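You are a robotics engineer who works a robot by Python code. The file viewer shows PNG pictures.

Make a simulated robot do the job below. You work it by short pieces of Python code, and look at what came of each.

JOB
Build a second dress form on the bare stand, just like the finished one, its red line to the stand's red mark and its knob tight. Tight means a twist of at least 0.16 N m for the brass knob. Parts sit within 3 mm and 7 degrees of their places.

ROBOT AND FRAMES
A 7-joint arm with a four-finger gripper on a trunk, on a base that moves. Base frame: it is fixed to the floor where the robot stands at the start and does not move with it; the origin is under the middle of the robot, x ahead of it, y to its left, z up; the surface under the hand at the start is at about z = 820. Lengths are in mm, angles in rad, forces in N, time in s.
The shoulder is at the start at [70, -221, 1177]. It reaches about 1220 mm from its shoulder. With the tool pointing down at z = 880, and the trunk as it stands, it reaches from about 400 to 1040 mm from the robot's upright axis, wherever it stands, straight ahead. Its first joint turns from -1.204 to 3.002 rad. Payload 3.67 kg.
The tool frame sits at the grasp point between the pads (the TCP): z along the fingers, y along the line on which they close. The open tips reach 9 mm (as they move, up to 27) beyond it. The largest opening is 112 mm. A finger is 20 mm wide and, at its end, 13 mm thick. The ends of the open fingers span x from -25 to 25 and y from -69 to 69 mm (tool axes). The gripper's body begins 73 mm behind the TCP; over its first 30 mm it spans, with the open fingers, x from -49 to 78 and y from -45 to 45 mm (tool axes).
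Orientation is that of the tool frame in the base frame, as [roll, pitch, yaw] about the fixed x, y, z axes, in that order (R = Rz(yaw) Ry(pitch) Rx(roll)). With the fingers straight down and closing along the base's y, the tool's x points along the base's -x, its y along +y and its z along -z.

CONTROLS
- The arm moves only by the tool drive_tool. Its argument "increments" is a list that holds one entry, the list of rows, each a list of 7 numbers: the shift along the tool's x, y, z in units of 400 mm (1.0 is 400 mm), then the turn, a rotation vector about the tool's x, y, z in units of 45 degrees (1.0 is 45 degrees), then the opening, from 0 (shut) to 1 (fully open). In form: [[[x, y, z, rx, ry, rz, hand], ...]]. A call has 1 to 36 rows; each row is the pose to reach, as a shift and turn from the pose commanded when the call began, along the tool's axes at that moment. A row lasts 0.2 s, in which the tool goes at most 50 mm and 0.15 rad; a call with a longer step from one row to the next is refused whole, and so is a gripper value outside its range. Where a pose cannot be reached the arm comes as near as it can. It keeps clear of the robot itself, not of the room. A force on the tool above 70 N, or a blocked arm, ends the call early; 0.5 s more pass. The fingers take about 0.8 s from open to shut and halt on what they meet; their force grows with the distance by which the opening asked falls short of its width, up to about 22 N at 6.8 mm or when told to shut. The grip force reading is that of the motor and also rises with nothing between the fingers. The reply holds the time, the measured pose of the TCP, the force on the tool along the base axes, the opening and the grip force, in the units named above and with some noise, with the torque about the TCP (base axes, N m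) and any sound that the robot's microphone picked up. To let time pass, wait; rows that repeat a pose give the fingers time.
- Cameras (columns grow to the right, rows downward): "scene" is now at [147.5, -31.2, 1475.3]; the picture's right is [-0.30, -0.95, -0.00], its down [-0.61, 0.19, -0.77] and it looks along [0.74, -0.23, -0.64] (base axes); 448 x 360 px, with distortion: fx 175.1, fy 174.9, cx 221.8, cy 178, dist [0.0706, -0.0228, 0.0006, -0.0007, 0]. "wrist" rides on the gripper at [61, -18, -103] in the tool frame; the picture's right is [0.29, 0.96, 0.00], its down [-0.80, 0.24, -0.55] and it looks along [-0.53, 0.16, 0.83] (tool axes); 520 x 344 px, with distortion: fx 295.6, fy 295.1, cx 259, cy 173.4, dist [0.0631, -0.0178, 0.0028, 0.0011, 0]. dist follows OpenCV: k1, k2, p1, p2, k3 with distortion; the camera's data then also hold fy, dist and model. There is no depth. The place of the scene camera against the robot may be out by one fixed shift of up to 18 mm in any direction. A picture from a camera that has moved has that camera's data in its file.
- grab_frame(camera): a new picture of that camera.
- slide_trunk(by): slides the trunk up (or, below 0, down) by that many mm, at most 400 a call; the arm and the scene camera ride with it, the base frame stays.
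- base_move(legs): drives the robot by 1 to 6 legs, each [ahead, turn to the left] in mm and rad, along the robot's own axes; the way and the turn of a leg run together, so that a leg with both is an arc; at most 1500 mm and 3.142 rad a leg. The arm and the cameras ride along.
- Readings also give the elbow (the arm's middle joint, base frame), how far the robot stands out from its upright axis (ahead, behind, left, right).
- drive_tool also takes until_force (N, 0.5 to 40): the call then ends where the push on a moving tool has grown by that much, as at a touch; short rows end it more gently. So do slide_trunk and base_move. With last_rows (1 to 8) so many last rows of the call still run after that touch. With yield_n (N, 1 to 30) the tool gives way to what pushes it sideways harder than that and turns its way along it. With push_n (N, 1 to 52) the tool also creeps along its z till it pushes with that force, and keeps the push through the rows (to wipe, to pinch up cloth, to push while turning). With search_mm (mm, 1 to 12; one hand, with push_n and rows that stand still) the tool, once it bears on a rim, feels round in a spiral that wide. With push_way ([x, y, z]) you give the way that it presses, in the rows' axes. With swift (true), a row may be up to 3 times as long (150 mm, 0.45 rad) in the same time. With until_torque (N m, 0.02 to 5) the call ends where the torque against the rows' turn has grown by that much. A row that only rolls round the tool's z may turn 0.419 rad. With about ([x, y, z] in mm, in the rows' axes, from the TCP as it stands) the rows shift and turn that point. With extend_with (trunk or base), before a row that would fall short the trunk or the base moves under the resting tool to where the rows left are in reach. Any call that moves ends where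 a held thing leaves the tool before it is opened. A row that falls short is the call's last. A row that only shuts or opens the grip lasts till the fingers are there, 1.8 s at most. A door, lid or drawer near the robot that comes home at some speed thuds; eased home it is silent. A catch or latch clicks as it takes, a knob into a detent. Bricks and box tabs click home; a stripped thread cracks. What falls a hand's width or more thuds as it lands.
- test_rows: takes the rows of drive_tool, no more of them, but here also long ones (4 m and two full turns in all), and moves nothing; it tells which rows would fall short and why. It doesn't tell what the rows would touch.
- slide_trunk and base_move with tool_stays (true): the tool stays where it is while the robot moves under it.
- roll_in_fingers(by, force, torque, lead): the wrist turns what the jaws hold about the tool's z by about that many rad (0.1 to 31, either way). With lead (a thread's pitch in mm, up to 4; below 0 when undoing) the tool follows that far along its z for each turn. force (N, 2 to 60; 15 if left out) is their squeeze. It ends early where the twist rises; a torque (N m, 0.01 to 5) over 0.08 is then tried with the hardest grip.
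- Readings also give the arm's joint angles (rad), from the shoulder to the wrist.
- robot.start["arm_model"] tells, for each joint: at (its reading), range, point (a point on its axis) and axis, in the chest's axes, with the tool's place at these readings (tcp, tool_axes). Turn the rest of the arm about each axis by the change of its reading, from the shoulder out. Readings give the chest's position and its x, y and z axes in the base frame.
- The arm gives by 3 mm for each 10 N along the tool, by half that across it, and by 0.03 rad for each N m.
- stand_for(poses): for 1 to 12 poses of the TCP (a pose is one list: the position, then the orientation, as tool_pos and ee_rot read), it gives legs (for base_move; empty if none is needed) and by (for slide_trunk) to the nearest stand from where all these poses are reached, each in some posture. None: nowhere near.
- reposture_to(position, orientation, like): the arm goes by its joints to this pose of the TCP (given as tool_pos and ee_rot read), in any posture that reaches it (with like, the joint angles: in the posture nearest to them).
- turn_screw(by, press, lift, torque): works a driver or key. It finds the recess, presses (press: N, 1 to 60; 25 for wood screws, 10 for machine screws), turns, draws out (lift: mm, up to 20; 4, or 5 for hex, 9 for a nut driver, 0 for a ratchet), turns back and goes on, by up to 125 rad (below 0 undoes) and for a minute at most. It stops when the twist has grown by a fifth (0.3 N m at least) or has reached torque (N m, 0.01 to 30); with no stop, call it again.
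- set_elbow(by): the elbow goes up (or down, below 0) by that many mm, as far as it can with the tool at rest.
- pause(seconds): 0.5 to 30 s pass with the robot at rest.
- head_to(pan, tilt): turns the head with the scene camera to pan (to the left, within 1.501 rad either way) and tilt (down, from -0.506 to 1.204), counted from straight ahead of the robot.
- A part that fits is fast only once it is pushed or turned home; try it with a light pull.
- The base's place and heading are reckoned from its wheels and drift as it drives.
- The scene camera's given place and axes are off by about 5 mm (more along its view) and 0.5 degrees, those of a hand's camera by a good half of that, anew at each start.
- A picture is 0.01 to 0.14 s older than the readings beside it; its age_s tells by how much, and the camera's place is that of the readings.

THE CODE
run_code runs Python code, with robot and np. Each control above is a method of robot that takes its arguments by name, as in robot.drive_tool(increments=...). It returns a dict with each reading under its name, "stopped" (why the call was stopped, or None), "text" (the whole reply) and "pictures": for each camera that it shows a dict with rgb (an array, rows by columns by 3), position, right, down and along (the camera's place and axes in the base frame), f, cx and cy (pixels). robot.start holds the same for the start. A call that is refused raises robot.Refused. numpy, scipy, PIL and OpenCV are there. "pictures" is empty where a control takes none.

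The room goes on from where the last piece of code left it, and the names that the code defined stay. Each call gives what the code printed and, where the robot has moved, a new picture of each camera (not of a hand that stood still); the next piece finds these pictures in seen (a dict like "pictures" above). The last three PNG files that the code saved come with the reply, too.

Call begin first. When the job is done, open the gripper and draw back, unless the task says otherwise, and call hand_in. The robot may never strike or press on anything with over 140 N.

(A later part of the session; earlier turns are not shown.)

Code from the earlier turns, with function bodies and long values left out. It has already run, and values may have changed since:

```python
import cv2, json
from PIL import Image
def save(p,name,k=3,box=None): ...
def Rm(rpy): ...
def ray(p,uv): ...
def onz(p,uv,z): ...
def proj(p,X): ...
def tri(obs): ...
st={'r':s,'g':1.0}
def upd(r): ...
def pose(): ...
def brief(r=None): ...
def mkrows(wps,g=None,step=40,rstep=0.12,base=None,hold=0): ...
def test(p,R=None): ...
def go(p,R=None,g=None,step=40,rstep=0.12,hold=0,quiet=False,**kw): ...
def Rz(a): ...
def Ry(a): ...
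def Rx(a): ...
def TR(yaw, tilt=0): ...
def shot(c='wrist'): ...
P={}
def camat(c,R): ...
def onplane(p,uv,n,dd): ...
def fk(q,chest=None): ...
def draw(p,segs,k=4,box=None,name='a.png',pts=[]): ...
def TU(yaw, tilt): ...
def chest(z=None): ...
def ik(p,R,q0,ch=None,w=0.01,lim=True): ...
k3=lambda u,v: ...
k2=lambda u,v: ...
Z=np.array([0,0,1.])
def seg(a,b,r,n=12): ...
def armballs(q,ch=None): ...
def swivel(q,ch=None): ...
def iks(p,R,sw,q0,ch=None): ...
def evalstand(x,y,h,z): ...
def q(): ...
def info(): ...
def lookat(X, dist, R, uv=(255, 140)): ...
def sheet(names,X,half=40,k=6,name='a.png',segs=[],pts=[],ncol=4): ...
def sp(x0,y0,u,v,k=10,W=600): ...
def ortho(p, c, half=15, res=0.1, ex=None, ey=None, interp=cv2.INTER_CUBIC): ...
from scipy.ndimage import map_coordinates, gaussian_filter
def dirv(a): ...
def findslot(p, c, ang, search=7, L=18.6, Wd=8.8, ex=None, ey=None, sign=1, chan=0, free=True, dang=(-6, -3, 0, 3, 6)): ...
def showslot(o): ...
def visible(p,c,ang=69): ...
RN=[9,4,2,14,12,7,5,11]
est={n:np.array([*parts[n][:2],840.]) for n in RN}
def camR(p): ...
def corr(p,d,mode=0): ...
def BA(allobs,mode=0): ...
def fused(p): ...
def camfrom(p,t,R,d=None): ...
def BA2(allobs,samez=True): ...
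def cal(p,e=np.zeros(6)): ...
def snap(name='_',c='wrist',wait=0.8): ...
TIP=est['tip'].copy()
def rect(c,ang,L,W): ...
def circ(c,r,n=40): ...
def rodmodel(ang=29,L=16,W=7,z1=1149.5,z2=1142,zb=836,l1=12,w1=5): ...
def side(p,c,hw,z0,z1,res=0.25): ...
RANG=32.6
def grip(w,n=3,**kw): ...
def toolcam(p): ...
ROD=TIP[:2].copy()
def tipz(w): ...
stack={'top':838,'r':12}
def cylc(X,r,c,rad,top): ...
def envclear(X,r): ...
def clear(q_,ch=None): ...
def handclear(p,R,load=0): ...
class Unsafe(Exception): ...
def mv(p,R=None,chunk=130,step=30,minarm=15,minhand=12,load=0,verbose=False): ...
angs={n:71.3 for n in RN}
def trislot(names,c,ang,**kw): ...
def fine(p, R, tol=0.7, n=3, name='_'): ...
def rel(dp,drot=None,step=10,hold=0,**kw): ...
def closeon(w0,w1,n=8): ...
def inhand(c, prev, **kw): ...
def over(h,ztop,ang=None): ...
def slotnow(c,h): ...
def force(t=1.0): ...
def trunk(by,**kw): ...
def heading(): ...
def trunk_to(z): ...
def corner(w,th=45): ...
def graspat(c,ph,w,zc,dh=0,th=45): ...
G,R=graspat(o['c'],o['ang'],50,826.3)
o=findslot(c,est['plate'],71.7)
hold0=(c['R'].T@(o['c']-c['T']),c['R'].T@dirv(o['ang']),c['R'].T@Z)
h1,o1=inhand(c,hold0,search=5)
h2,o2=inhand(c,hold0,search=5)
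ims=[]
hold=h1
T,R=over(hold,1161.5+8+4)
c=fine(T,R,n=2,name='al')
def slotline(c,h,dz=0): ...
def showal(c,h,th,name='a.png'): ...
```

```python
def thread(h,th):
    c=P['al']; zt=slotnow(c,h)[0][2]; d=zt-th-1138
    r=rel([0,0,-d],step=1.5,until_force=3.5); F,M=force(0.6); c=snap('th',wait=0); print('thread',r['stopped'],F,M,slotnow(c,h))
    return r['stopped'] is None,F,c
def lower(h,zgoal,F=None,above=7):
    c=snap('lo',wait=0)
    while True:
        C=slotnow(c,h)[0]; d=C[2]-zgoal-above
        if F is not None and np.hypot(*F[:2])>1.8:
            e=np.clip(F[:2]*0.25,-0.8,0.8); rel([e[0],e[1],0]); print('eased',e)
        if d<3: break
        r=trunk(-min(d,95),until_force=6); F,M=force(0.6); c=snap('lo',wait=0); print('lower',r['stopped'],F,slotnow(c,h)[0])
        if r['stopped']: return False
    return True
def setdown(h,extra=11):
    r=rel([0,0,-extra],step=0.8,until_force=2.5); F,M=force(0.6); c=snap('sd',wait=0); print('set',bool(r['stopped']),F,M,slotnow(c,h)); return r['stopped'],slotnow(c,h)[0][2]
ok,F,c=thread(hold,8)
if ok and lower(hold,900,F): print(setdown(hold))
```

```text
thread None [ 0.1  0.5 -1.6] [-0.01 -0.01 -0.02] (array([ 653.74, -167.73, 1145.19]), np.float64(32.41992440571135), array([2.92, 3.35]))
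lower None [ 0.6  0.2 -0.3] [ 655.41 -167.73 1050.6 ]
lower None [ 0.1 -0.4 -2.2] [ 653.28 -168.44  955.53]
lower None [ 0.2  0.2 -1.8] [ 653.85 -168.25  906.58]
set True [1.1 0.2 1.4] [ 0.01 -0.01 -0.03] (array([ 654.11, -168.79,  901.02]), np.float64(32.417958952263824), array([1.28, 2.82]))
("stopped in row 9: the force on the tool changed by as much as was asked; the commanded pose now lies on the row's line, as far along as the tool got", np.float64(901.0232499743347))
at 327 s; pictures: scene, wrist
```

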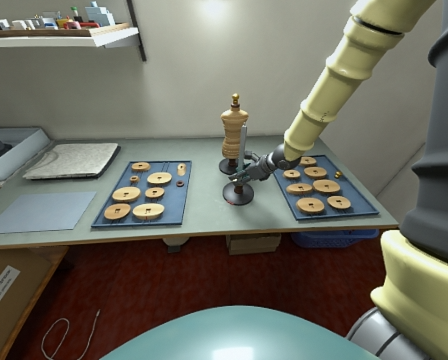

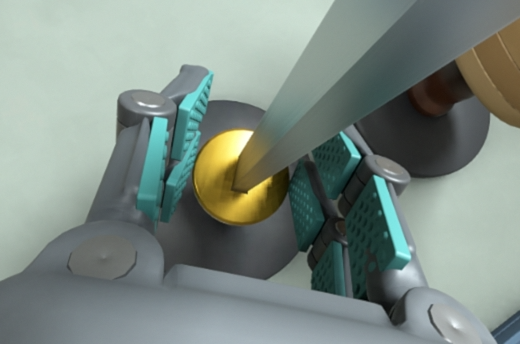

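```python
def release(w,back=75):
    r=closeon(st['r']['opening'],w,n=4); c=snap('rel',wait=0.3)
    r=rel(-back*dirv(heading())+[0,0,25],step=15,until_force=8); 
    if r['stopped']: brief()
    return snap('after',wait=0.3)
release(72,50); stack.update(top=901,r=26)
trunk_to(1385)
def elbow_to(sw,tol=4):
    for i in range(2):
        if swivel(q())<sw+tol: break
        qq,e=iks(*pose(),sw,q()); dz=fk(qq)[2][3][2]-fk(q())[2][3][2]
        if dz<5: break
        r=upd(robot.set_elbow(by=float(dz)))
    info()
mv([630,-20,1230],TU(45,45)); mv([700,170,1120],TU(60,45)); elbow_to(12); print(q())
G,R=graspat(est[1],angs[1],80,829.5); print(G)
mv([790,150,1010],R,verbose=True); elbow_to(10)
```

```text
Traceback (most recent call last):
  File "code49", line 7, in <module>
    release(72,50); stack.update(top=901,r=26)
    ~~~~~~~^^^^^^^
  File "code49", line 3, in release
    r=closeon(st['r']['opening'],w,n=4); c=snap('rel',wait=0.3)
                                           ~~~~^^^^^^^^^^^^^^^^
  File "code29", line 12, in snap
    if wait: upd(robot.pause(seconds=wait))
                 ~~~~~~~~~~~^^^^^^^^^^^^^^
Refused: 0.3 is not a number from 0.5 to 30
at 329 s; pictures: scene, wrist
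```

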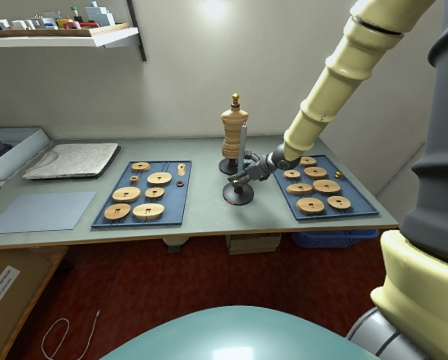

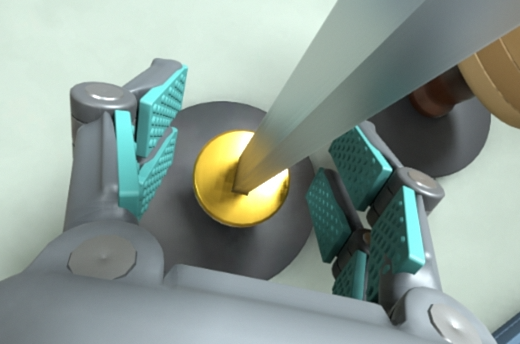

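```python
def release(w,back=60):
    r=closeon(st['r']['opening'],w,n=4); c=snap('rel',wait=0.5)
    r=rel(-back*dirv(heading())+[0,0,30],step=15,until_force=8); 
    if r['stopped']: brief()
    return snap('after',wait=0.5)
release(72,50); stack.update(top=901,r=26)
trunk_to(1385)
def elbow_to(sw,tol=4):
    for i in range(2):
        if swivel(q())<sw+tol: break
        qq,e=iks(*pose(),sw,q()); dz=fk(qq)[2][3][2]-fk(q())[2][3][2]
        if dz<5: break
        r=upd(robot.set_elbow(by=float(dz)))
    info()
mv([630,-20,1230],TU(45,45)); mv([700,170,1120],TU(60,45)); elbow_to(12); print(q())
G,R=graspat(est[1],angs[1],80,829.5); print(G)
mv([790,150,1010],R,verbose=True); elbow_to(10)
```

```text
at [ 629.6  -21.1 1230.1] q [ 2.68  0.17  0.05  2.39  1.91 -0.49  0.31] sw 10 worst [132. 223. 358. 416.] chest 1384.1
at [ 698.1  169.1 1116.7] q [ 2.37 -0.1   0.29  2.12  2.05 -0.54  0.22] sw 8 worst [146. 230. 207. 319.] chest 1384.8
swivel 8 clear [166. 237. 207. 319.] elbow [481.0, -47.2, 1727.9] chest z 1384.8
[ 2.37 -0.1   0.29  2.12  2.05 -0.54  0.22]
[876.57 141.32 861.73]
[ 744.2  160.4 1064.2] [ 2.22 -0.07  0.27  1.97  1.88 -0.51  0.27] 10 [133. 185. 198. 265.] [129. 182. 201. 262.]
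[ 791.9  149.4 1010.9] [ 2.08 -0.06  0.24  1.79  1.67 -0.53  0.38] 11 [113. 140. 201. 210.] [115. 142. 201. 209.]
at [ 791.9  149.4 1010.9] q [ 2.08 -0.06  0.24  1.79  1.67 -0.53  0.38] sw 11 worst [113. 140. 198. 210.] chest 1384.7
swivel 11 clear [113. 140. 201. 210.] elbow [559.3, -80.1, 1606.4] chest z 1384.7
at 346 s; pictures: scene, wrist
```

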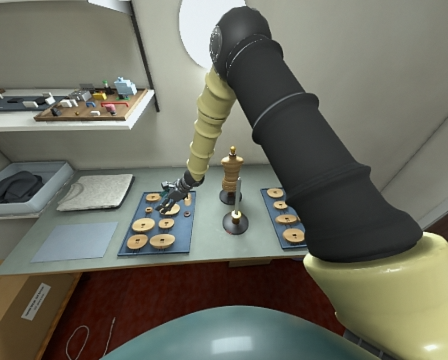

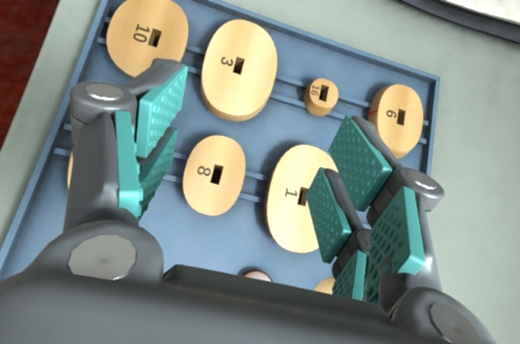

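```python
dims={}
def measure(n,c):
    z=847.5 if n not in RN else 847.0
    e=np.array([est[n][0],est[n][1],z]); o=findslot(c,e,angs[n],search=6); est[n]=o['c']; angs[n]=o['ang']
    res=0.25; half=80; ex=dirv(o['ang']-180); ey=dirv(o['ang']+90)   # picture down = front (red line side)
    im=ortho(c,o['c'],half,res,-ex*-1,ey); f=im.astype(float); wood=(f[...,0]-f[...,2])>18
    m=im.shape[0]//2
    col=wood[:,m-16:m+16].mean(1)>0.5
    def run(sgn):
        k=int(17/res) if sgn>0 else int(7/res)
        while m+sgn*k in range(len(col)) and col[m+sgn*k]: k+=1
        k2=k+8
        while m+sgn*k2 in range(len(col)) and not col[m+sgn*k2]: k2+=1
        return k*res,k2*res
    fr,bk=run(1),run(-1); dims[n]=(fr[0],bk[0])
    print(n,'slot',o['c'],round(o['ang'],1),'size',round(o['L'],1),round(o['W'],1),'front,next',fr,'back,next',bk)
    im=np.ascontiguousarray(im)
    for y in (fr[0],-bk[0]): cv2.line(im,(m-60,int(m+y/res)),(m+60,int(m+y/res)),(0,255,0),1)
    return im
def hover(n,up=75):
    G,R=graspat(est[n],angs[n],80,829.5); grip(112)
    mv(G+[0,0,up],R); c=snap(f'hov{n}'); im=measure(n,c); Image.fromarray(im).save('a.png')
hover(1)
```

```text
at [876.3 141.2 937.4] q [ 1.9  -0.12  0.17  1.49  1.48 -0.59  0.62] sw 7 worst [117. 107. 190. 135.] chest 1381.8
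1 slot [875.46 139.39 847.5 ] 66.4 size 18.7 8.5 front,next (36.0, 61.25) back,next (41.0, 80.25)
at 349 s; pictures: scene, wrist, a.png
```

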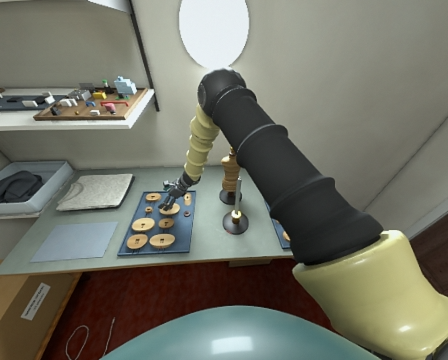

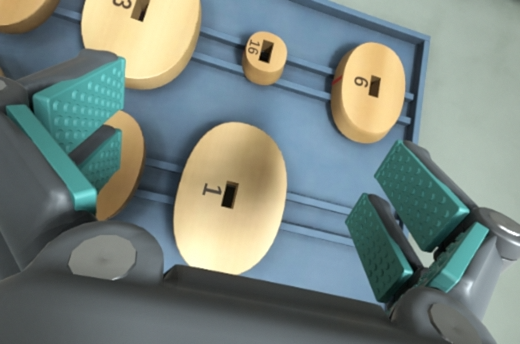

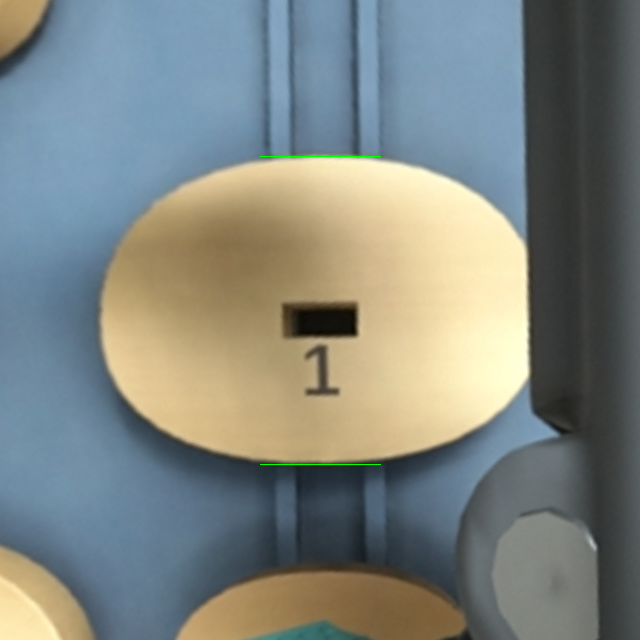

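```python
def outline(c,h,rmax=66,n=48):
    # outline radii of the held slice in its own top plane
    t=toolcam(c); ex=h[1]; ey=np.cross(h[1],h[2]); return ortho(t,h[0],rmax,0.3,ex,ey)
def pick(n,margin=10,dip=2.5,th=45,dh=0):
    global hold,hold0
    fr,bk=dims[n]; w=fr+bk; zb=est[n][2]-15
    cen=est[n]+(fr-bk)/2*dirv(angs[n]+90)
    G,R=graspat(cen,angs[n],w+1,zb-dip,dh,th)
    grip(w+margin); mv(G+[0,0,28],R); c=fine(G+[0,0,25],R,n=2,name='pre0')
    o=findslot(c,est[n],angs[n],search=4); d=(o['c']-est[n])*[1,1,0]; e=G+d-c['T']; print('seen shift',d,'move',e)
    r=rel(e,step=2.5,until_force=3.5)
    if r['stopped']: brief(); raise Unsafe('touched on the way down')
    c=snap('pre',wait=0.5); o=findslot(c,est[n],angs[n],search=4)
    print('corner z',round(c['T'][2]+corner(w+1,th)[1],1),'centre offset in tool',(c['R'].T@(o['c']+(fr-bk)/2*dirv(angs[n]+90)-c['T'])),'F',st['r']['wrist_force'])
    hold0=(c['R'].T@(o['c']-c['T']),c['R'].T@dirv(o['ang']),c['R'].T@Z)
    r=closeon(w+margin,w-12); brief()
    c=snap('shut',wait=0.5); hold,o1=inhand(c,hold0,search=5)
    r=rel([0,0,40],step=6,until_force=6); print('lift',r['stopped'],r['wrist_force'],r['opening'])
    c=snap('lift',wait=0.5); h2,o2=inhand(c,hold,search=3)
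    a,b=outline(P['shut'],hold),outline(P['lift'],hold)
    Image.fromarray(np.hstack([outline(P['pre'],hold),a,b,np.dstack([a[...,0],b[...,0],b[...,0]])])).save('b.png')
pick(1)
```

```text
at [878.5 140.6 889.7] q [ 1.81 -0.11  0.17  1.43  1.51 -0.57  0.56] sw 9 worst [102. 107. 206.  91.] chest 1385.8
fine err [ 0.67 -0.87 -0.8 ] [ 1.2 -0.9  2.4] F [-0.3, 0.1, -0.8]
seen shift [-0.6  -0.46  0.  ] move [  0.07  -1.33 -25.8 ]
corner z 829.5 centre offset in tool [-12.94  -1.34   7.75] F [-0.4, -0.4, 0.1]
t 357.9 pos [878.4, 140.9, 862.2] rot [-3.138, -0.786, 1.155] F [-1.0, -0.1, 0.9] M [-0.04, -0.03, -0.01] open 75.7 21.5 stop None q [1.763, -0.11, 0.166, 1.384, 1.52, -0.571, 0.559]
in hand shift [0.35 0.35 0.03] size [18.8  6.8] con 77
lift None [-0.1, -0.8, 0.7] 75.7
in hand shift [-0.05  1.05  0.  ] size [18.8  8.8] con 79
at 361 s; pictures: scene, wrist, b.png
```

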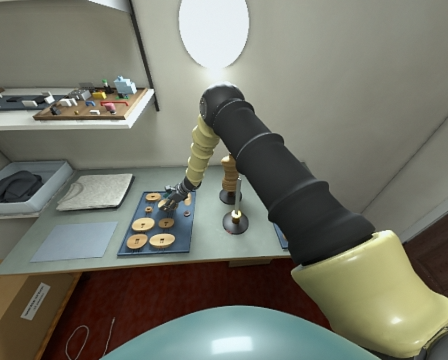

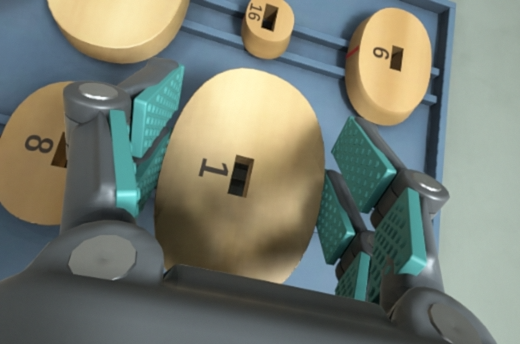

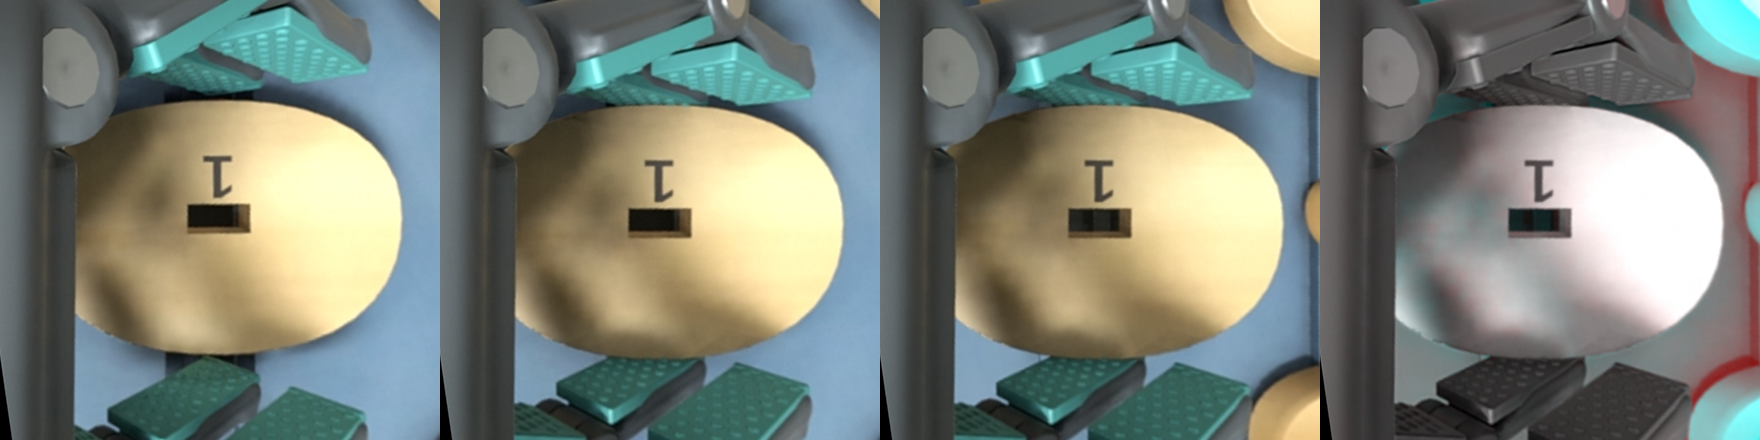

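```python
_inhand=inhand
def inhand(c,prev,**kw):
    kw={**dict(free=False,L=18.75,Wd=8.75),**kw}; return _inhand(c,prev,**kw)
hold,o=inhand(P['shut'],hold0,search=5); _=inhand(P['lift'],hold,search=3)
def carry(side,th=15):
    T,R=over(hold,1161.5+th+30)
    if side=='L':
        p0=pose()[0]; mv([p0[0],p0[1],980]) ; mv([760,190,1040],None); mv([700,170,1130],TU(60,45)); mv([630,-20,T[2]+8],TU(45,45),load=62)
    else:
        p0=pose()[0]; mv([p0[0],p0[1],980]); mv([540,-340,T[2]+8],TU(45,45),load=62)
    mv(T,R,minhand=0)
    T,R=over(hold,1161.5+th+4); mv(T,R,minhand=-30); c=fine(T,R,n=3,tol=0.9,name='al'); print(slotnow(c,hold),'opening',c['open'])
    a,b=outline(P['shut'],hold),outline(c,hold)
    uv=np.round(proj(c,c['T']+c['R']@hold[0])).astype(int); box=(uv[0]-31,uv[1]-31,uv[0]+32,uv[1]+32)
    i1,i2=[draw(c,sg,7,box,None)[:440,:440] for sg in ([],[slotline(c,hold),slotline(c,hold,th),circ(TIP,2.2)])]
    Image.fromarray(np.hstack([i1,i2,np.dstack([a[...,0],b[...,0],b[...,0]])])).save('a.png')
carry('L')
```

```text
in hand shift [0.36 1.36 0.31] size [18.75  8.75] con 72
in hand shift [-0.02  0.02 -0.01] size [18.75  8.75] con 79
at [879.  141.1 979.1] q [ 1.98 -0.12  0.17  1.54  1.48 -0.59  0.66] sw 7 worst [131. 108. 176. 178.] chest 1382.4
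at [ 758.4  189.7 1038.9] q [ 2.16 -0.1   0.29  1.89  1.82 -0.51  0.31] sw 11 worst [136. 145. 176. 210.] chest 1383.0
at [ 701.3  172.7 1131.3] q [ 2.38 -0.09  0.31  2.13  2.04 -0.52  0.23] sw 9 worst [176. 244. 200. 330.] chest 1384.9
at [ 630.9  -19.6 1228.5] q [ 2.68  0.19  0.06  2.39  1.92 -0.48  0.29] sw 11 worst [148. 234. 272. 380.] chest 1385.0
at [ 659.2 -169.6 1220.5] q [ 2.68  0.34 -0.15  2.29  1.8  -0.44  0.37] sw 13 worst [127. 190. 400. 419.] chest 1384.1
at [ 659.6 -170.  1194.2] q [ 2.62  0.33 -0.15  2.29  1.88 -0.48  0.28] sw 12 worst [105. 177. 446. 394.] chest 1385.2
fine err [ 0.2   0.63 -0.49] [ 1.  -1.4 -1.4] F [-0.2, -1.2, -1.0]
(array([ 654.04, -169.08, 1180.99]), np.float64(32.67788130143354), array([1.44, 0.96])) opening 75.7
at 375 s; pictures: scene, wrist, a.png
```

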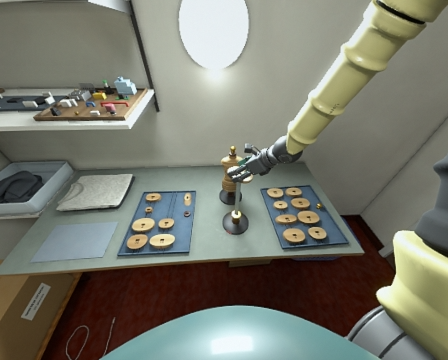

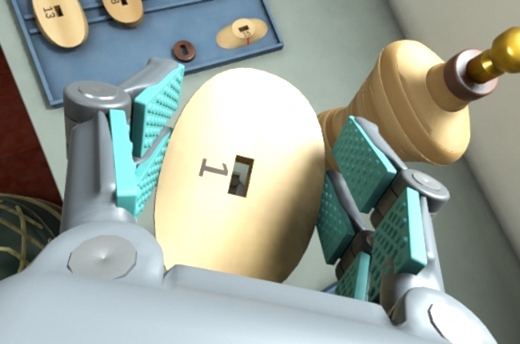

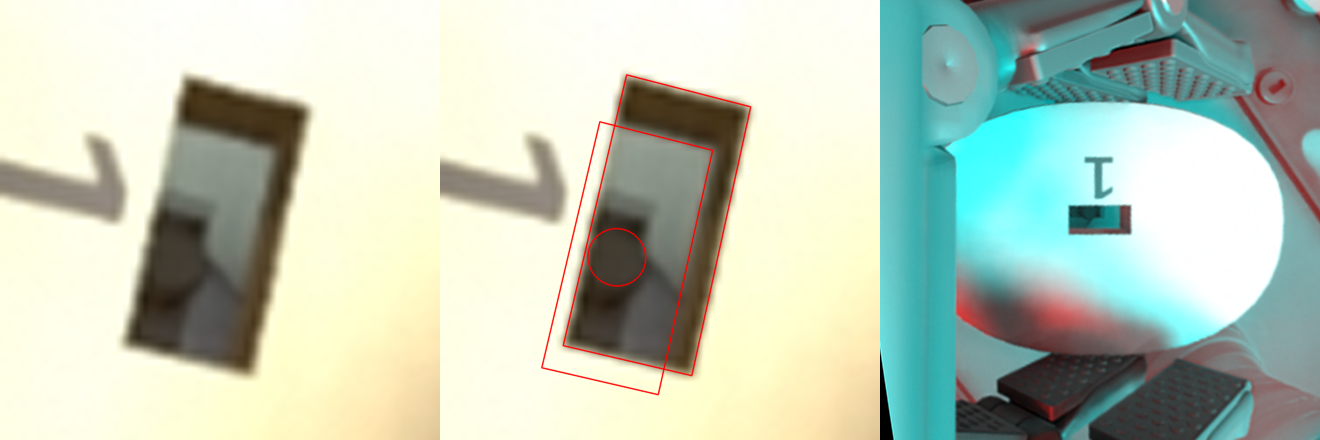

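```python
def place(n,th=15):
    zgoal=stack['top']+th
    ok,F,c=thread(hold,th)
    if not ok: raise Unsafe('thread stopped')
    if not lower(hold,zgoal,F): raise Unsafe('lower stopped')
    stp,z=setdown(hold)
    print('goal',zgoal,'got',round(z,1))
    if abs(z-zgoal)>3.5: raise Unsafe('height off')
    w=st['r']['opening']; release(min(112,w+22)); stack.update(top=zgoal,r=62)
    save(P['after'],'c.png',2)
stack['top']=900.5
place(1)
```

```text
thread None [ 0.2 -0.5 -0.6] [-0.03 -0.04  0.  ] (array([ 654.47, -168.69, 1152.32]), np.float64(32.69957982166797), array([0.46, 1.11]))
lower None [ 0.2  0.4 -0.9] [ 653.51 -168.21 1057.97]
lower None [ 1.   0.6 -0.6] [ 653.89 -167.56  962.09]
lower None [-0.9  0.6 -0.2] [ 653.84 -168.67  922.91]
set True [ 0.6 -0.1  0.1] [0.   0.   0.02] (array([ 654.71, -168.43,  918.71]), np.float64(32.71570836091012), array([0.89, 0.74]))
goal 915.5 got 918.7
at 406 s; pictures: scene, wrist, c.png
```

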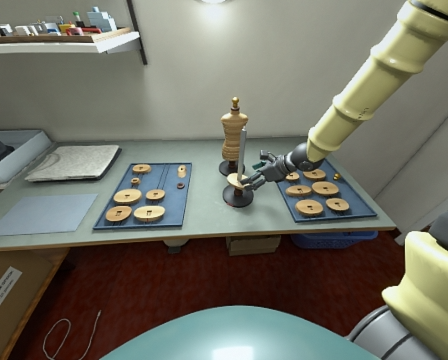

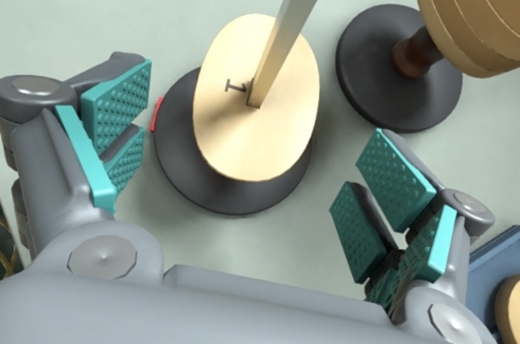

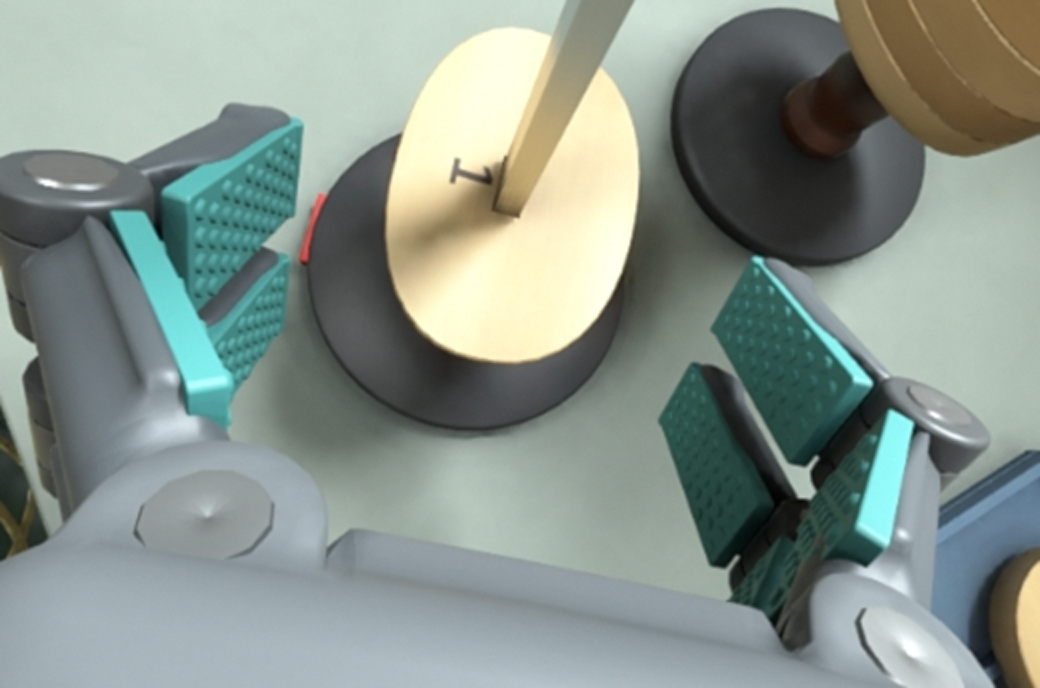

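```python
def edges(im):
    f=im.astype(np.float32); g=np.log(f[...,0]+15)-0.0*np.log(f[...,2]+15); g=cv2.GaussianBlur(g,(0,0),1.5)
    return cv2.Sobel(g,cv2.CV_32F,1,0),cv2.Sobel(g,cv2.CV_32F,0,1)
def radial(p,c,ang,th,r0,span=3.5):
    # radius of the strongest bright-to-dark step in wood colour along rays th
    out=[]
    f=p['rgb'].astype(np.float32); g=f[...,0]
    for a,r_ in zip(th,r0):
        rr=np.arange(r_-span,r_+span,0.1); X=np.array(c)+rr[:,None]*dirv(ang+a); uv=proj(p,X)
        v=gaussian_filter(map_coordinates(g,[uv[:,1],uv[:,0]],order=3),3); out.append(rr[np.argmin(np.gradient(v))])
    return np.array(out)
def topheight(n,names,z0):
    ref=P[f'hov{n}']; c0=est[n]
    o=[]
    for nm in names:
        p=P[nm]; best=[]
        # digit patch match
        A=ortho(ref,c0+13*dirv(angs[n]+90),8.5,0.2,dirv(angs[n]),dirv(angs[n]-90))[...,0].astype(np.float32)
        B=ortho(p,np.array([*ROD,z0])+13*dirv(RANG+90),14,0.2,dirv(RANG),dirv(RANG-90))[...,0].astype(np.float32)
        m=cv2.matchTemplate(B,A,cv2.TM_CCOEFF_NORMED); j=np.unravel_index(m.argmax(),m.shape); d=(np.array(j)-(np.array(m.shape)-1)/2)*0.2
        X=np.array([*ROD,z0])+13*dirv(RANG+90)+d[1]*dirv(RANG)+d[0]*dirv(RANG-90); o.append((p,proj(p,X))); print(nm,d,m.max())
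    X,res=tri(o); print('digit at',X-13*dirv(RANG+90),res)
topheight(1,['sd','rel','after'],917)
ims=[ortho(P['hov1'],est[1],62,0.3,dirv(angs[1]),dirv(angs[1]-90))[...,0]]+[ortho(P['after'],[*ROD,z],62,0.3,dirv(RANG),dirv(RANG-90))[...,0] for z in (915.5,917,918.5)]
Image.fromarray(np.hstack([np.dstack([ims[0],b,b]) for b in ims[1:]])).save('a.png')
```

```text
sd [0.3 0.7] 0.25104436
rel [0.1 0.5] 0.28222367
after [-0.3 -0.7] 0.44480684
digit at [ 655.5  -167.74  912.84] [array([-0.6,  0.1]), array([-0.1, -0.2]), array([0.5, 0.2])]
at 406 s; pictures: a.png
```

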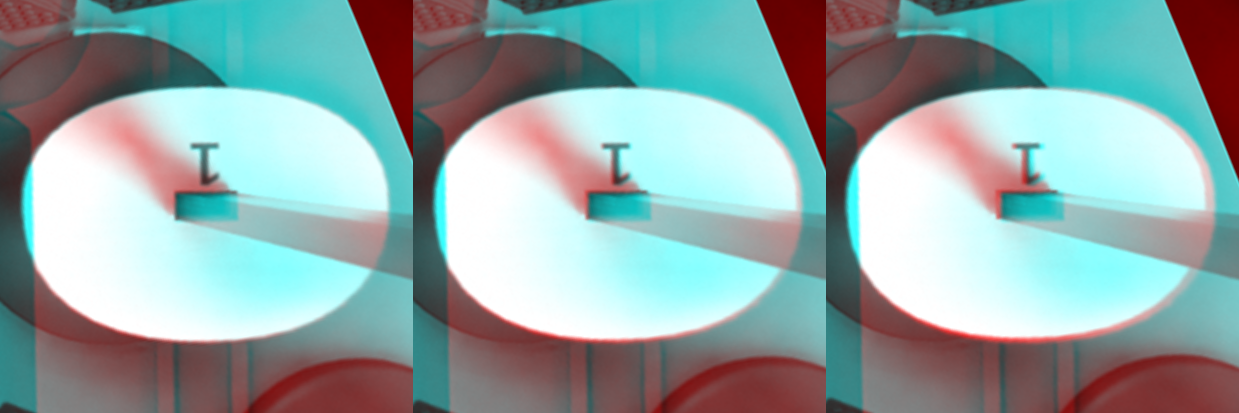

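```python
def place(n,th=15):
    zgoal=stack['top']+th
    ok,F,c=thread(hold,th)
    if not ok: raise Unsafe('thread stopped')
    if not lower(hold,zgoal,F): raise Unsafe('lower stopped')
    z=slotnow(P['lo'],hold)[0][2]
    for i in range(2):
        r=rel([0,0,zgoal-z-2.5],step=0.8,until_force=3.5); F,M=force(0.6); c=snap('sd',wait=0); z=slotnow(c,hold)[0][2]
        print('set',bool(r['stopped']),F,M,'goal',zgoal,'got',round(z,1))
        if z<zgoal+1.5 or F[2]>1.5: break
    if abs(z-zgoal)>4: raise Unsafe('height off')
    w=st['r']['opening']; release(min(112,w+22)); stack.update(top=zgoal,r=62); P[f'after{n}']=P['after']; seated(n,zgoal)
def seated(n,z):
    ref=ortho(P[f'hov{n}'],est[n],64,0.3,dirv(angs[n]),dirv(angs[n]-90))[...,0]
    ims=[ortho(P[f'after{n}'],[*ROD,z+dz],64,0.3,dirv(RANG),dirv(RANG-90))[...,0] for dz in (-2,0,2)]
    Image.fromarray(np.hstack([np.dstack([ref,b,b]) for b in ims])).save('c.png')
def goto(n):
    trunk_to(1385); G,R=graspat(est[n],angs[n],80,829.5)
    if n in RN:
        mv([560,-330,max(1130,pose()[0][2]-60)],TU(45,45)); mv([G[0],G[1],1000],R)
    else:
        mv([630,-20,1230],TU(45,45)); mv([700,170,1120],TU(60,45)); elbow_to(12); mv([770,190,1020],R)
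        mv([G[0],G[1],975],R)
    hover(n)
goto(2)
```

```text
at [ 559.4 -329.7 1130.3] q [ 2.58  0.52 -0.51  2.17  1.24 -0.73  0.36] sw 6 worst [176. 241. 569. 330.] chest 1384.6
at [ 512.2 -534.6  998. ] q [ 2.17  0.71 -0.54  1.57  0.75 -1.17  0.3 ] sw -7 worst [329. 346. 693. 198.] chest 1384.0
at [ 510.3 -534.2  936.3] q [ 2.04  0.77 -0.45  1.5   0.76 -1.13  0.28] sw -6 worst [398. 426. 703. 136.] chest 1383.9
2 slot [ 510.52 -537.54  847.  ] 71.3 size 18.4 8.5 front,next (36.5, 59.25) back,next (42.25, 55.5)
at 419 s; pictures: scene, wrist, a.png
```

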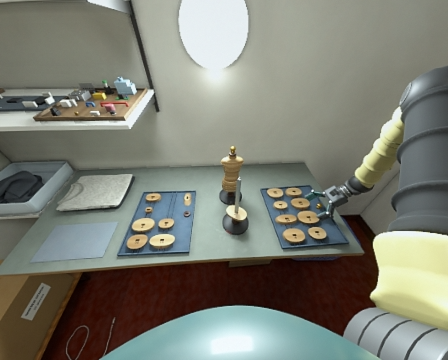

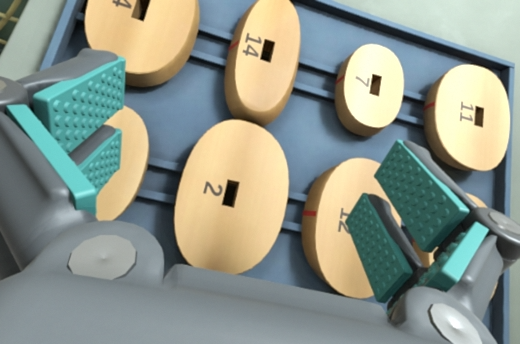

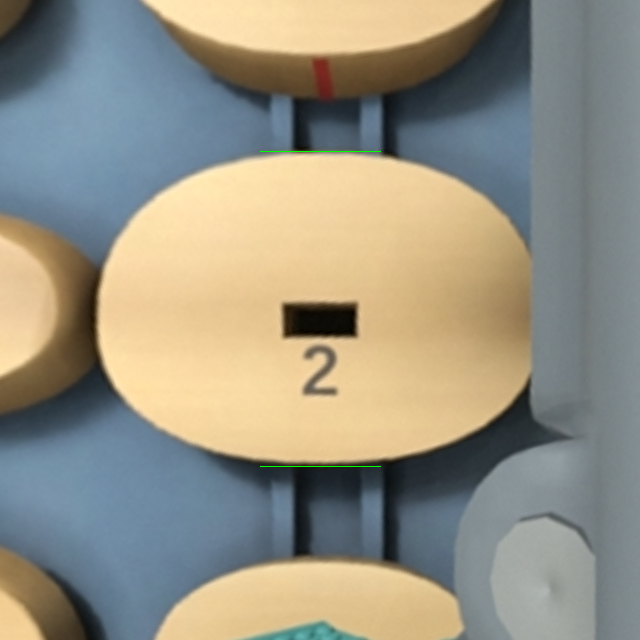

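```python
pick(2,margin=7); carry('R')
```

```text
at [ 514.1 -534.9  888.4] q [ 1.93  0.79 -0.36  1.44  0.78 -1.12  0.27] sw -6 worst [386. 421. 700.  89.] chest 1383.6
fine err [ 1.17  1.49 -0.29] [-1.4 -0.7  1.1] F [-0.1, -0.4, -0.9]
seen shift [-1.09 -0.58  0.  ] move [  0.08   0.91 -25.29]
corner z 829.7 centre offset in tool [-12.46   0.9    8.71] F [0.2, 0.2, -0.5]
t 430.4 pos [511.7, -535.6, 862.9] rot [3.137, -0.783, 1.247] F [0.3, 0.2, -0.2] M [-0.02, 0.01, 0.0] open 77.2 21.5 stop None q [1.864, 0.803, -0.318, 1.401, 0.782, -1.105, 0.257]
in hand shift [ 0.27 -0.77 -0.33] size [18.75  8.75] con 149
lift None [-1.6, 0.1, -0.6] 77.2
in hand shift [-0.03 -0.02 -0.01] size [18.75  8.75] con 153
at [ 512.  -533.7  981.1] q [ 2.14  0.73 -0.51  1.55  0.75 -1.15  0.29] sw -6 worst [409. 421. 699. 181.] chest 1384.7
at [ 542.1 -341.7 1227.5] q [ 2.72  0.35 -0.64  2.2   1.14 -0.88  0.54] sw 0 worst [285. 323. 658. 266.] chest 1384.4
at [ 657.3 -171.2 1221.7] q [ 2.67  0.19 -0.22  2.3   1.83 -0.58  0.42] sw 4 worst [128. 193. 445. 421.] chest 1383.2
at [ 657.9 -168.1 1199.6] q [ 2.61  0.19 -0.21  2.3   1.9  -0.61  0.34] sw 3 worst [110. 183. 445. 399.] chest 1384.8
fine err [ 0.29 -0.73 -1.73] [-2.9 -3.5  3.5] F [-0.1, 0.0, -1.2]
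(array([ 653.92, -167.64, 1182.25]), np.float64(32.40020524751978), array([ 3.45, -2.92])) opening 77.2
at 448 s; pictures: scene, wrist, b.png, a.png
```

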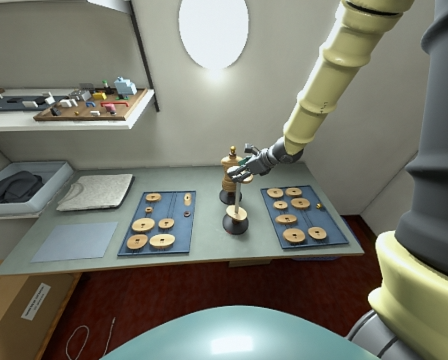

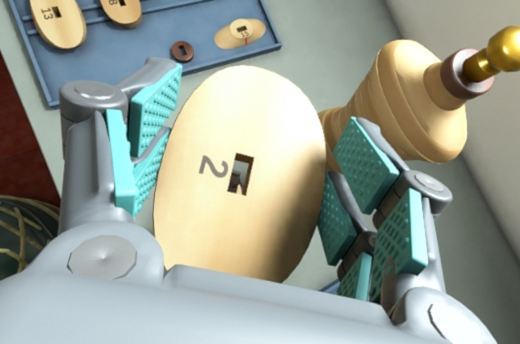

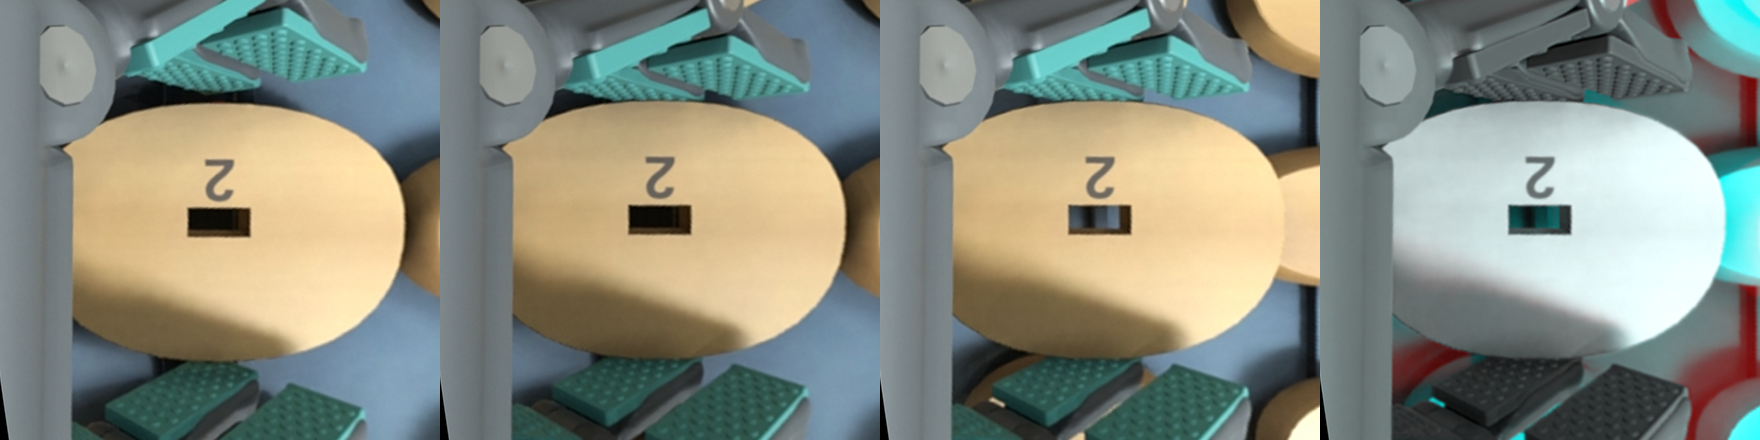

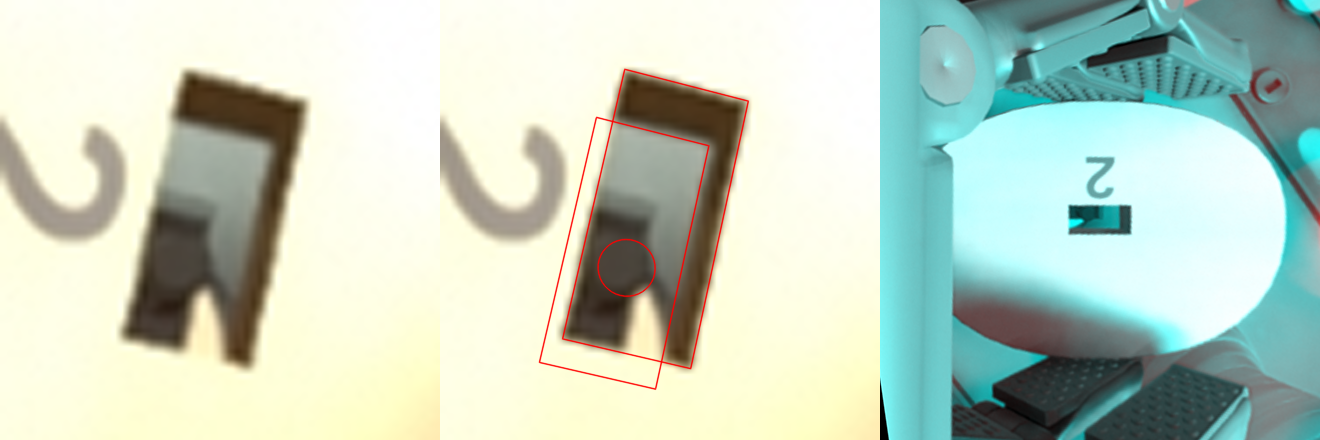

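```python
place(2); goto(3)
```

```text
thread None [ 1.2 -2.9 -0.1] [-0.04 -0.03  0.02] (array([ 653.99, -168.34, 1152.76]), np.float64(32.58922877977553), array([ 2.31, -1.3 ]))
eased [ 0.3  -0.72]
lower None [ 0.5  0.3 -0.5] [ 653.76 -168.73 1056.93]
lower None [ 0.4 -0.2 -1.8] [ 652.94 -168.    961.72]
lower None [ 0.3  1.2 -0.8] [ 654.62 -168.67  937.57]
set True [0.2 0.7 1.5] [ 0.02 -0.03  0.01] goal 930.5 got 929.0
at [ 630.4  -20.2 1228.7] q [ 2.68  0.06  0.    2.39  1.9  -0.59  0.36] sw 3 worst [126. 220. 357. 406.] chest 1385.7
at [ 698.4  169.2 1119.7] q [ 2.39 -0.18  0.25  2.13  2.03 -0.61  0.29] sw 2 worst [147. 229. 207. 319.] chest 1384.8
swivel 2 clear [168. 238. 207. 319.] elbow [474.2, -8.4, 1735.4] chest z 1384.8
at [ 771.5  191.8 1020.5] q [ 2.12 -0.14  0.26  1.84  1.83 -0.54  0.31] sw 9 worst [151. 189. 184. 218.] chest 1385.0
at [833.7 284.9 974. ] q [ 1.96 -0.19  0.38  1.59  1.72 -0.38  0.46] sw 17 worst [216. 238. 126. 172.] chest 1383.2
at [834.2 285.9 938.4] q [ 1.89 -0.19  0.37  1.54  1.75 -0.38  0.41] sw 18 worst [204. 232. 139. 137.] chest 1383.3
3 slot [832.56 284.15 847.5 ] 67.3 size 18.5 8.5 front,next (35.75, 55.0) back,next (40.5, 74.0)
at 495 s; pictures: scene, wrist, c.png, a.png
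```

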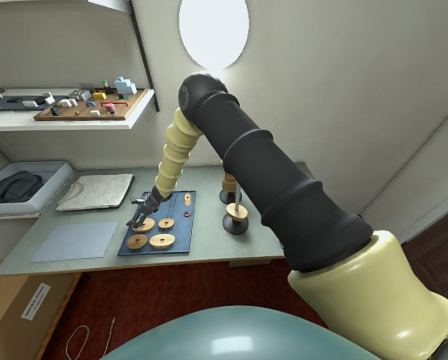

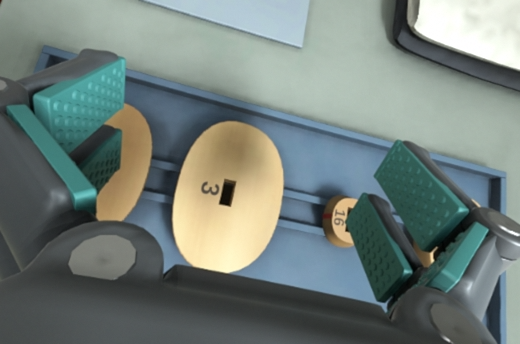

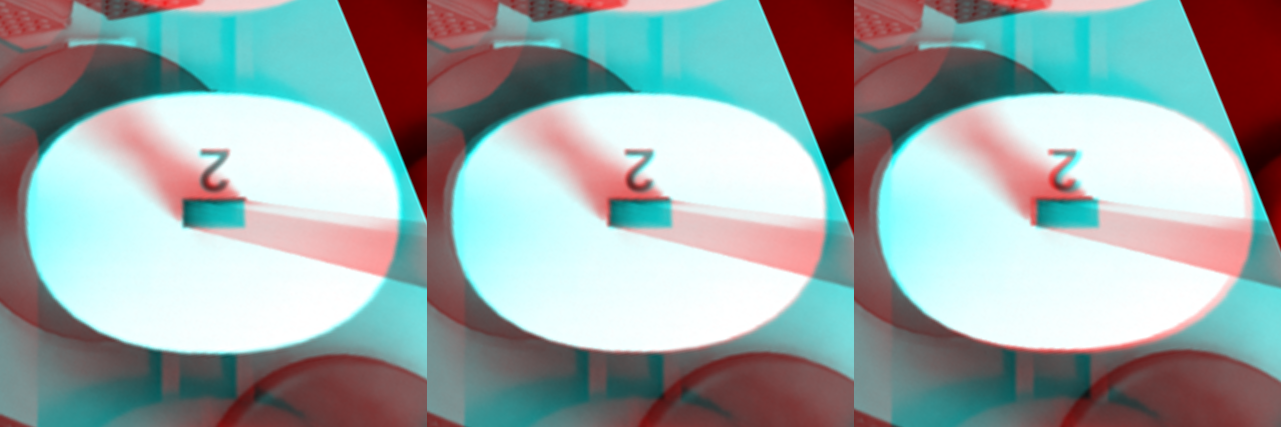

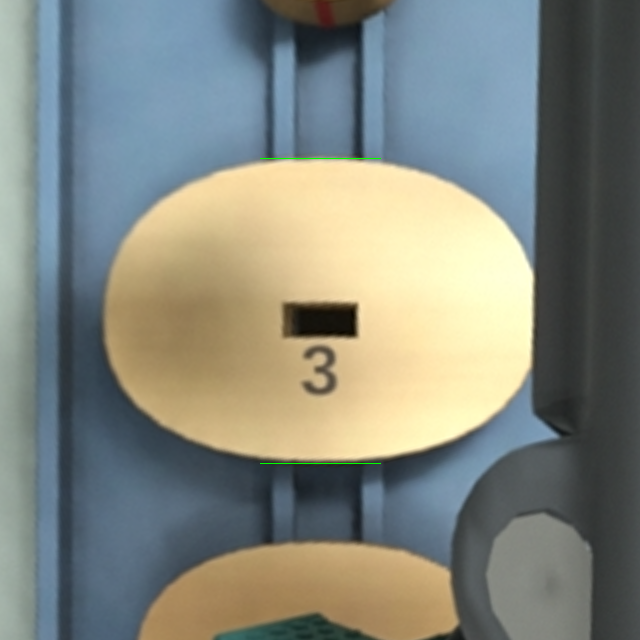

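```python
tops={}
def widen(n):
    tops.setdefault(n,dims[n]); tops.setdefault(n-1,dims[n-1]); dims[n]=tuple(np.maximum(tops[n],tops[n-1])); print('dims',dims[n])
widen(3); pick(3,margin=7); carry('L')
```

```text
dims (np.float64(36.5), np.float64(42.25))
at [836.9 284.9 890.3] q [ 1.8  -0.2   0.35  1.47  1.73 -0.39  0.39] sw 19 worst [187. 220. 155.  90.] chest 1387.1
fine err [-0.49 -1.54  0.5 ] [ 0.6 -1.7  3.2] F [0.7, 0.1, -1.3]
seen shift [1.13 1.5  0.  ] move [  0.63  -0.04 -24.5 ]
corner z 829.1 centre offset in tool [-11.93  -1.2    7.75] F [1.0, -0.1, 0.5]
t 504.9 pos [838.8, 286.1, 862.2] rot [3.137, -0.785, 1.179] F [0.0, -0.5, 1.1] M [0.03, 0.04, -0.01] open 76.8 21.9 stop None q [1.737, -0.168, 0.384, 1.424, 1.688, -0.351, 0.367]
in hand shift [-0.36  1.    0.67] size [18.75  8.75] con 108
lift None [0.4, -0.6, -0.7] 76.8
in hand shift [-0.02 -0.02  0.  ] size [18.75  8.75] con 103
at [838.1 285.2 978.6] q [ 1.94 -0.15  0.42  1.57  1.62 -0.33  0.5 ] sw 21 worst [211. 232. 121. 178.] chest 1384.9
at [ 758.9  188.7 1039.7] q [ 2.11  0.01  0.39  1.89  1.78 -0.38  0.24] sw 20 worst [147. 190. 149. 210.] chest 1385.6
at [ 700.6  171.1 1131.6] q [ 2.35  0.    0.36  2.13  2.08 -0.43  0.13] sw 15 worst [172. 240. 201. 330.] chest 1385.8
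at [ 629.7  -22.  1226.7] q [ 2.67  0.28  0.11  2.39  2.   -0.38  0.17] sw 17 worst [147. 229. 271. 379.] chest 1385.8
at [ 660.3 -166.3 1220.5] q [ 2.7   0.49 -0.06  2.29  1.83 -0.27  0.27] sw 24 worst [127. 191. 400. 422.] chest 1386.9
at [ 658.7 -169.8 1193.6] q [ 2.63  0.45 -0.09  2.29  1.93 -0.36  0.17] sw 19 worst [104. 176. 445. 393.] chest 1386.2
fine err [-0.45  0.53 -0.27] [ 1.  -4.3 -1.9] F [0.1, 0.3, 0.1]
(array([ 654.65, -168.98, 1180.79]), np.float64(32.71188576030108), array([4.3 , 1.01])) opening 76.8
at 525 s; pictures: scene, wrist, b.png, a.png
```

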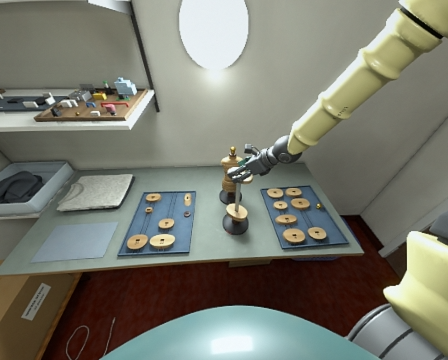

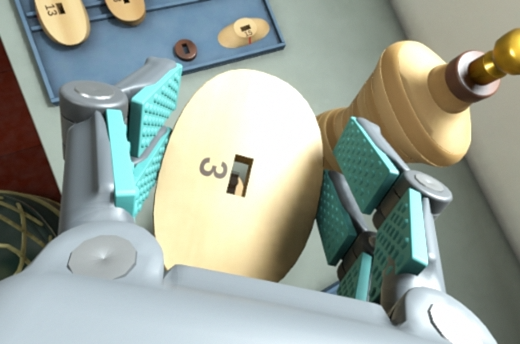

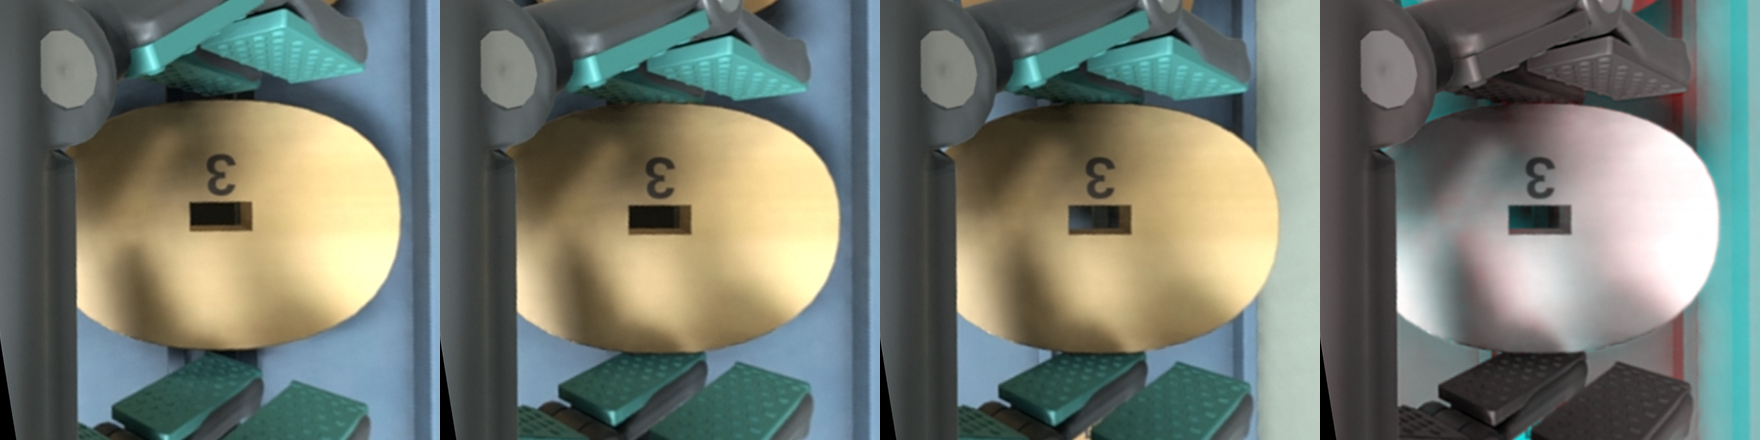

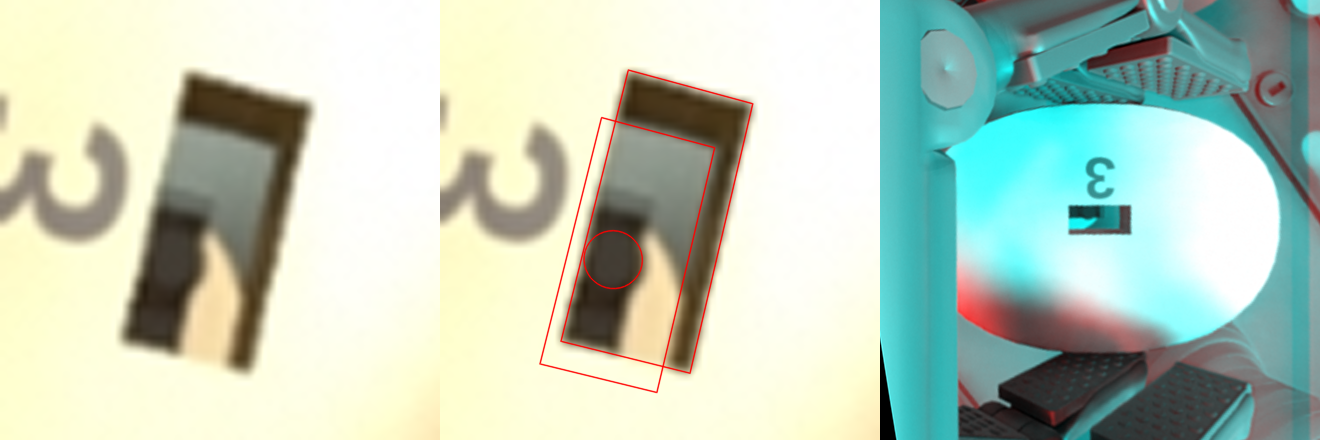

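```python
place(3); goto(4)
```

```text
thread None [-0.2  0.3 -1. ] [ 0.03 -0.01  0.01] (array([ 654.63, -169.16, 1153.03]), np.float64(32.7206960930905), array([4.43, 0.52]))
lower None [ 0.6 -0.2 -0.5] [ 654.66 -168.78 1057.45]
lower None [0.4 0.4 0.1] [ 654.92 -168.05  962.75]
lower None [ 0.2  0.6 -0.5] [ 654.16 -168.37  952.26]
set True [0.4 1.4 1.4] [ 0.05  0.   -0.03] goal 945.5 got 948.1
set True [-0.1  0.5  1. ] [-0.01  0.03  0.  ] goal 945.5 got 948.0
at [ 561.1 -328.5 1130.7] q [ 2.63  0.6  -0.47  2.17  1.13 -0.62  0.45] sw 13 worst [178. 244. 572. 331.] chest 1384.6
at [ 457.4 -390.  1002.8] q [ 2.36  0.74 -0.52  1.96  0.73 -0.85  0.22] sw 4 worst [280. 326. 710. 201.] chest 1385.7
at [ 459.5 -391.1  937.6] q [ 2.21  0.8  -0.42  1.89  0.75 -0.81  0.18] sw 4 worst [291. 372. 718. 137.] chest 1384.6
4 slot [ 458.41 -395.07  847.  ] 71.3 size 18.5 8.4 front,next (34.75, 80.0) back,next (37.5, 62.0)
at 566 s; pictures: scene, wrist, c.png, a.png
```

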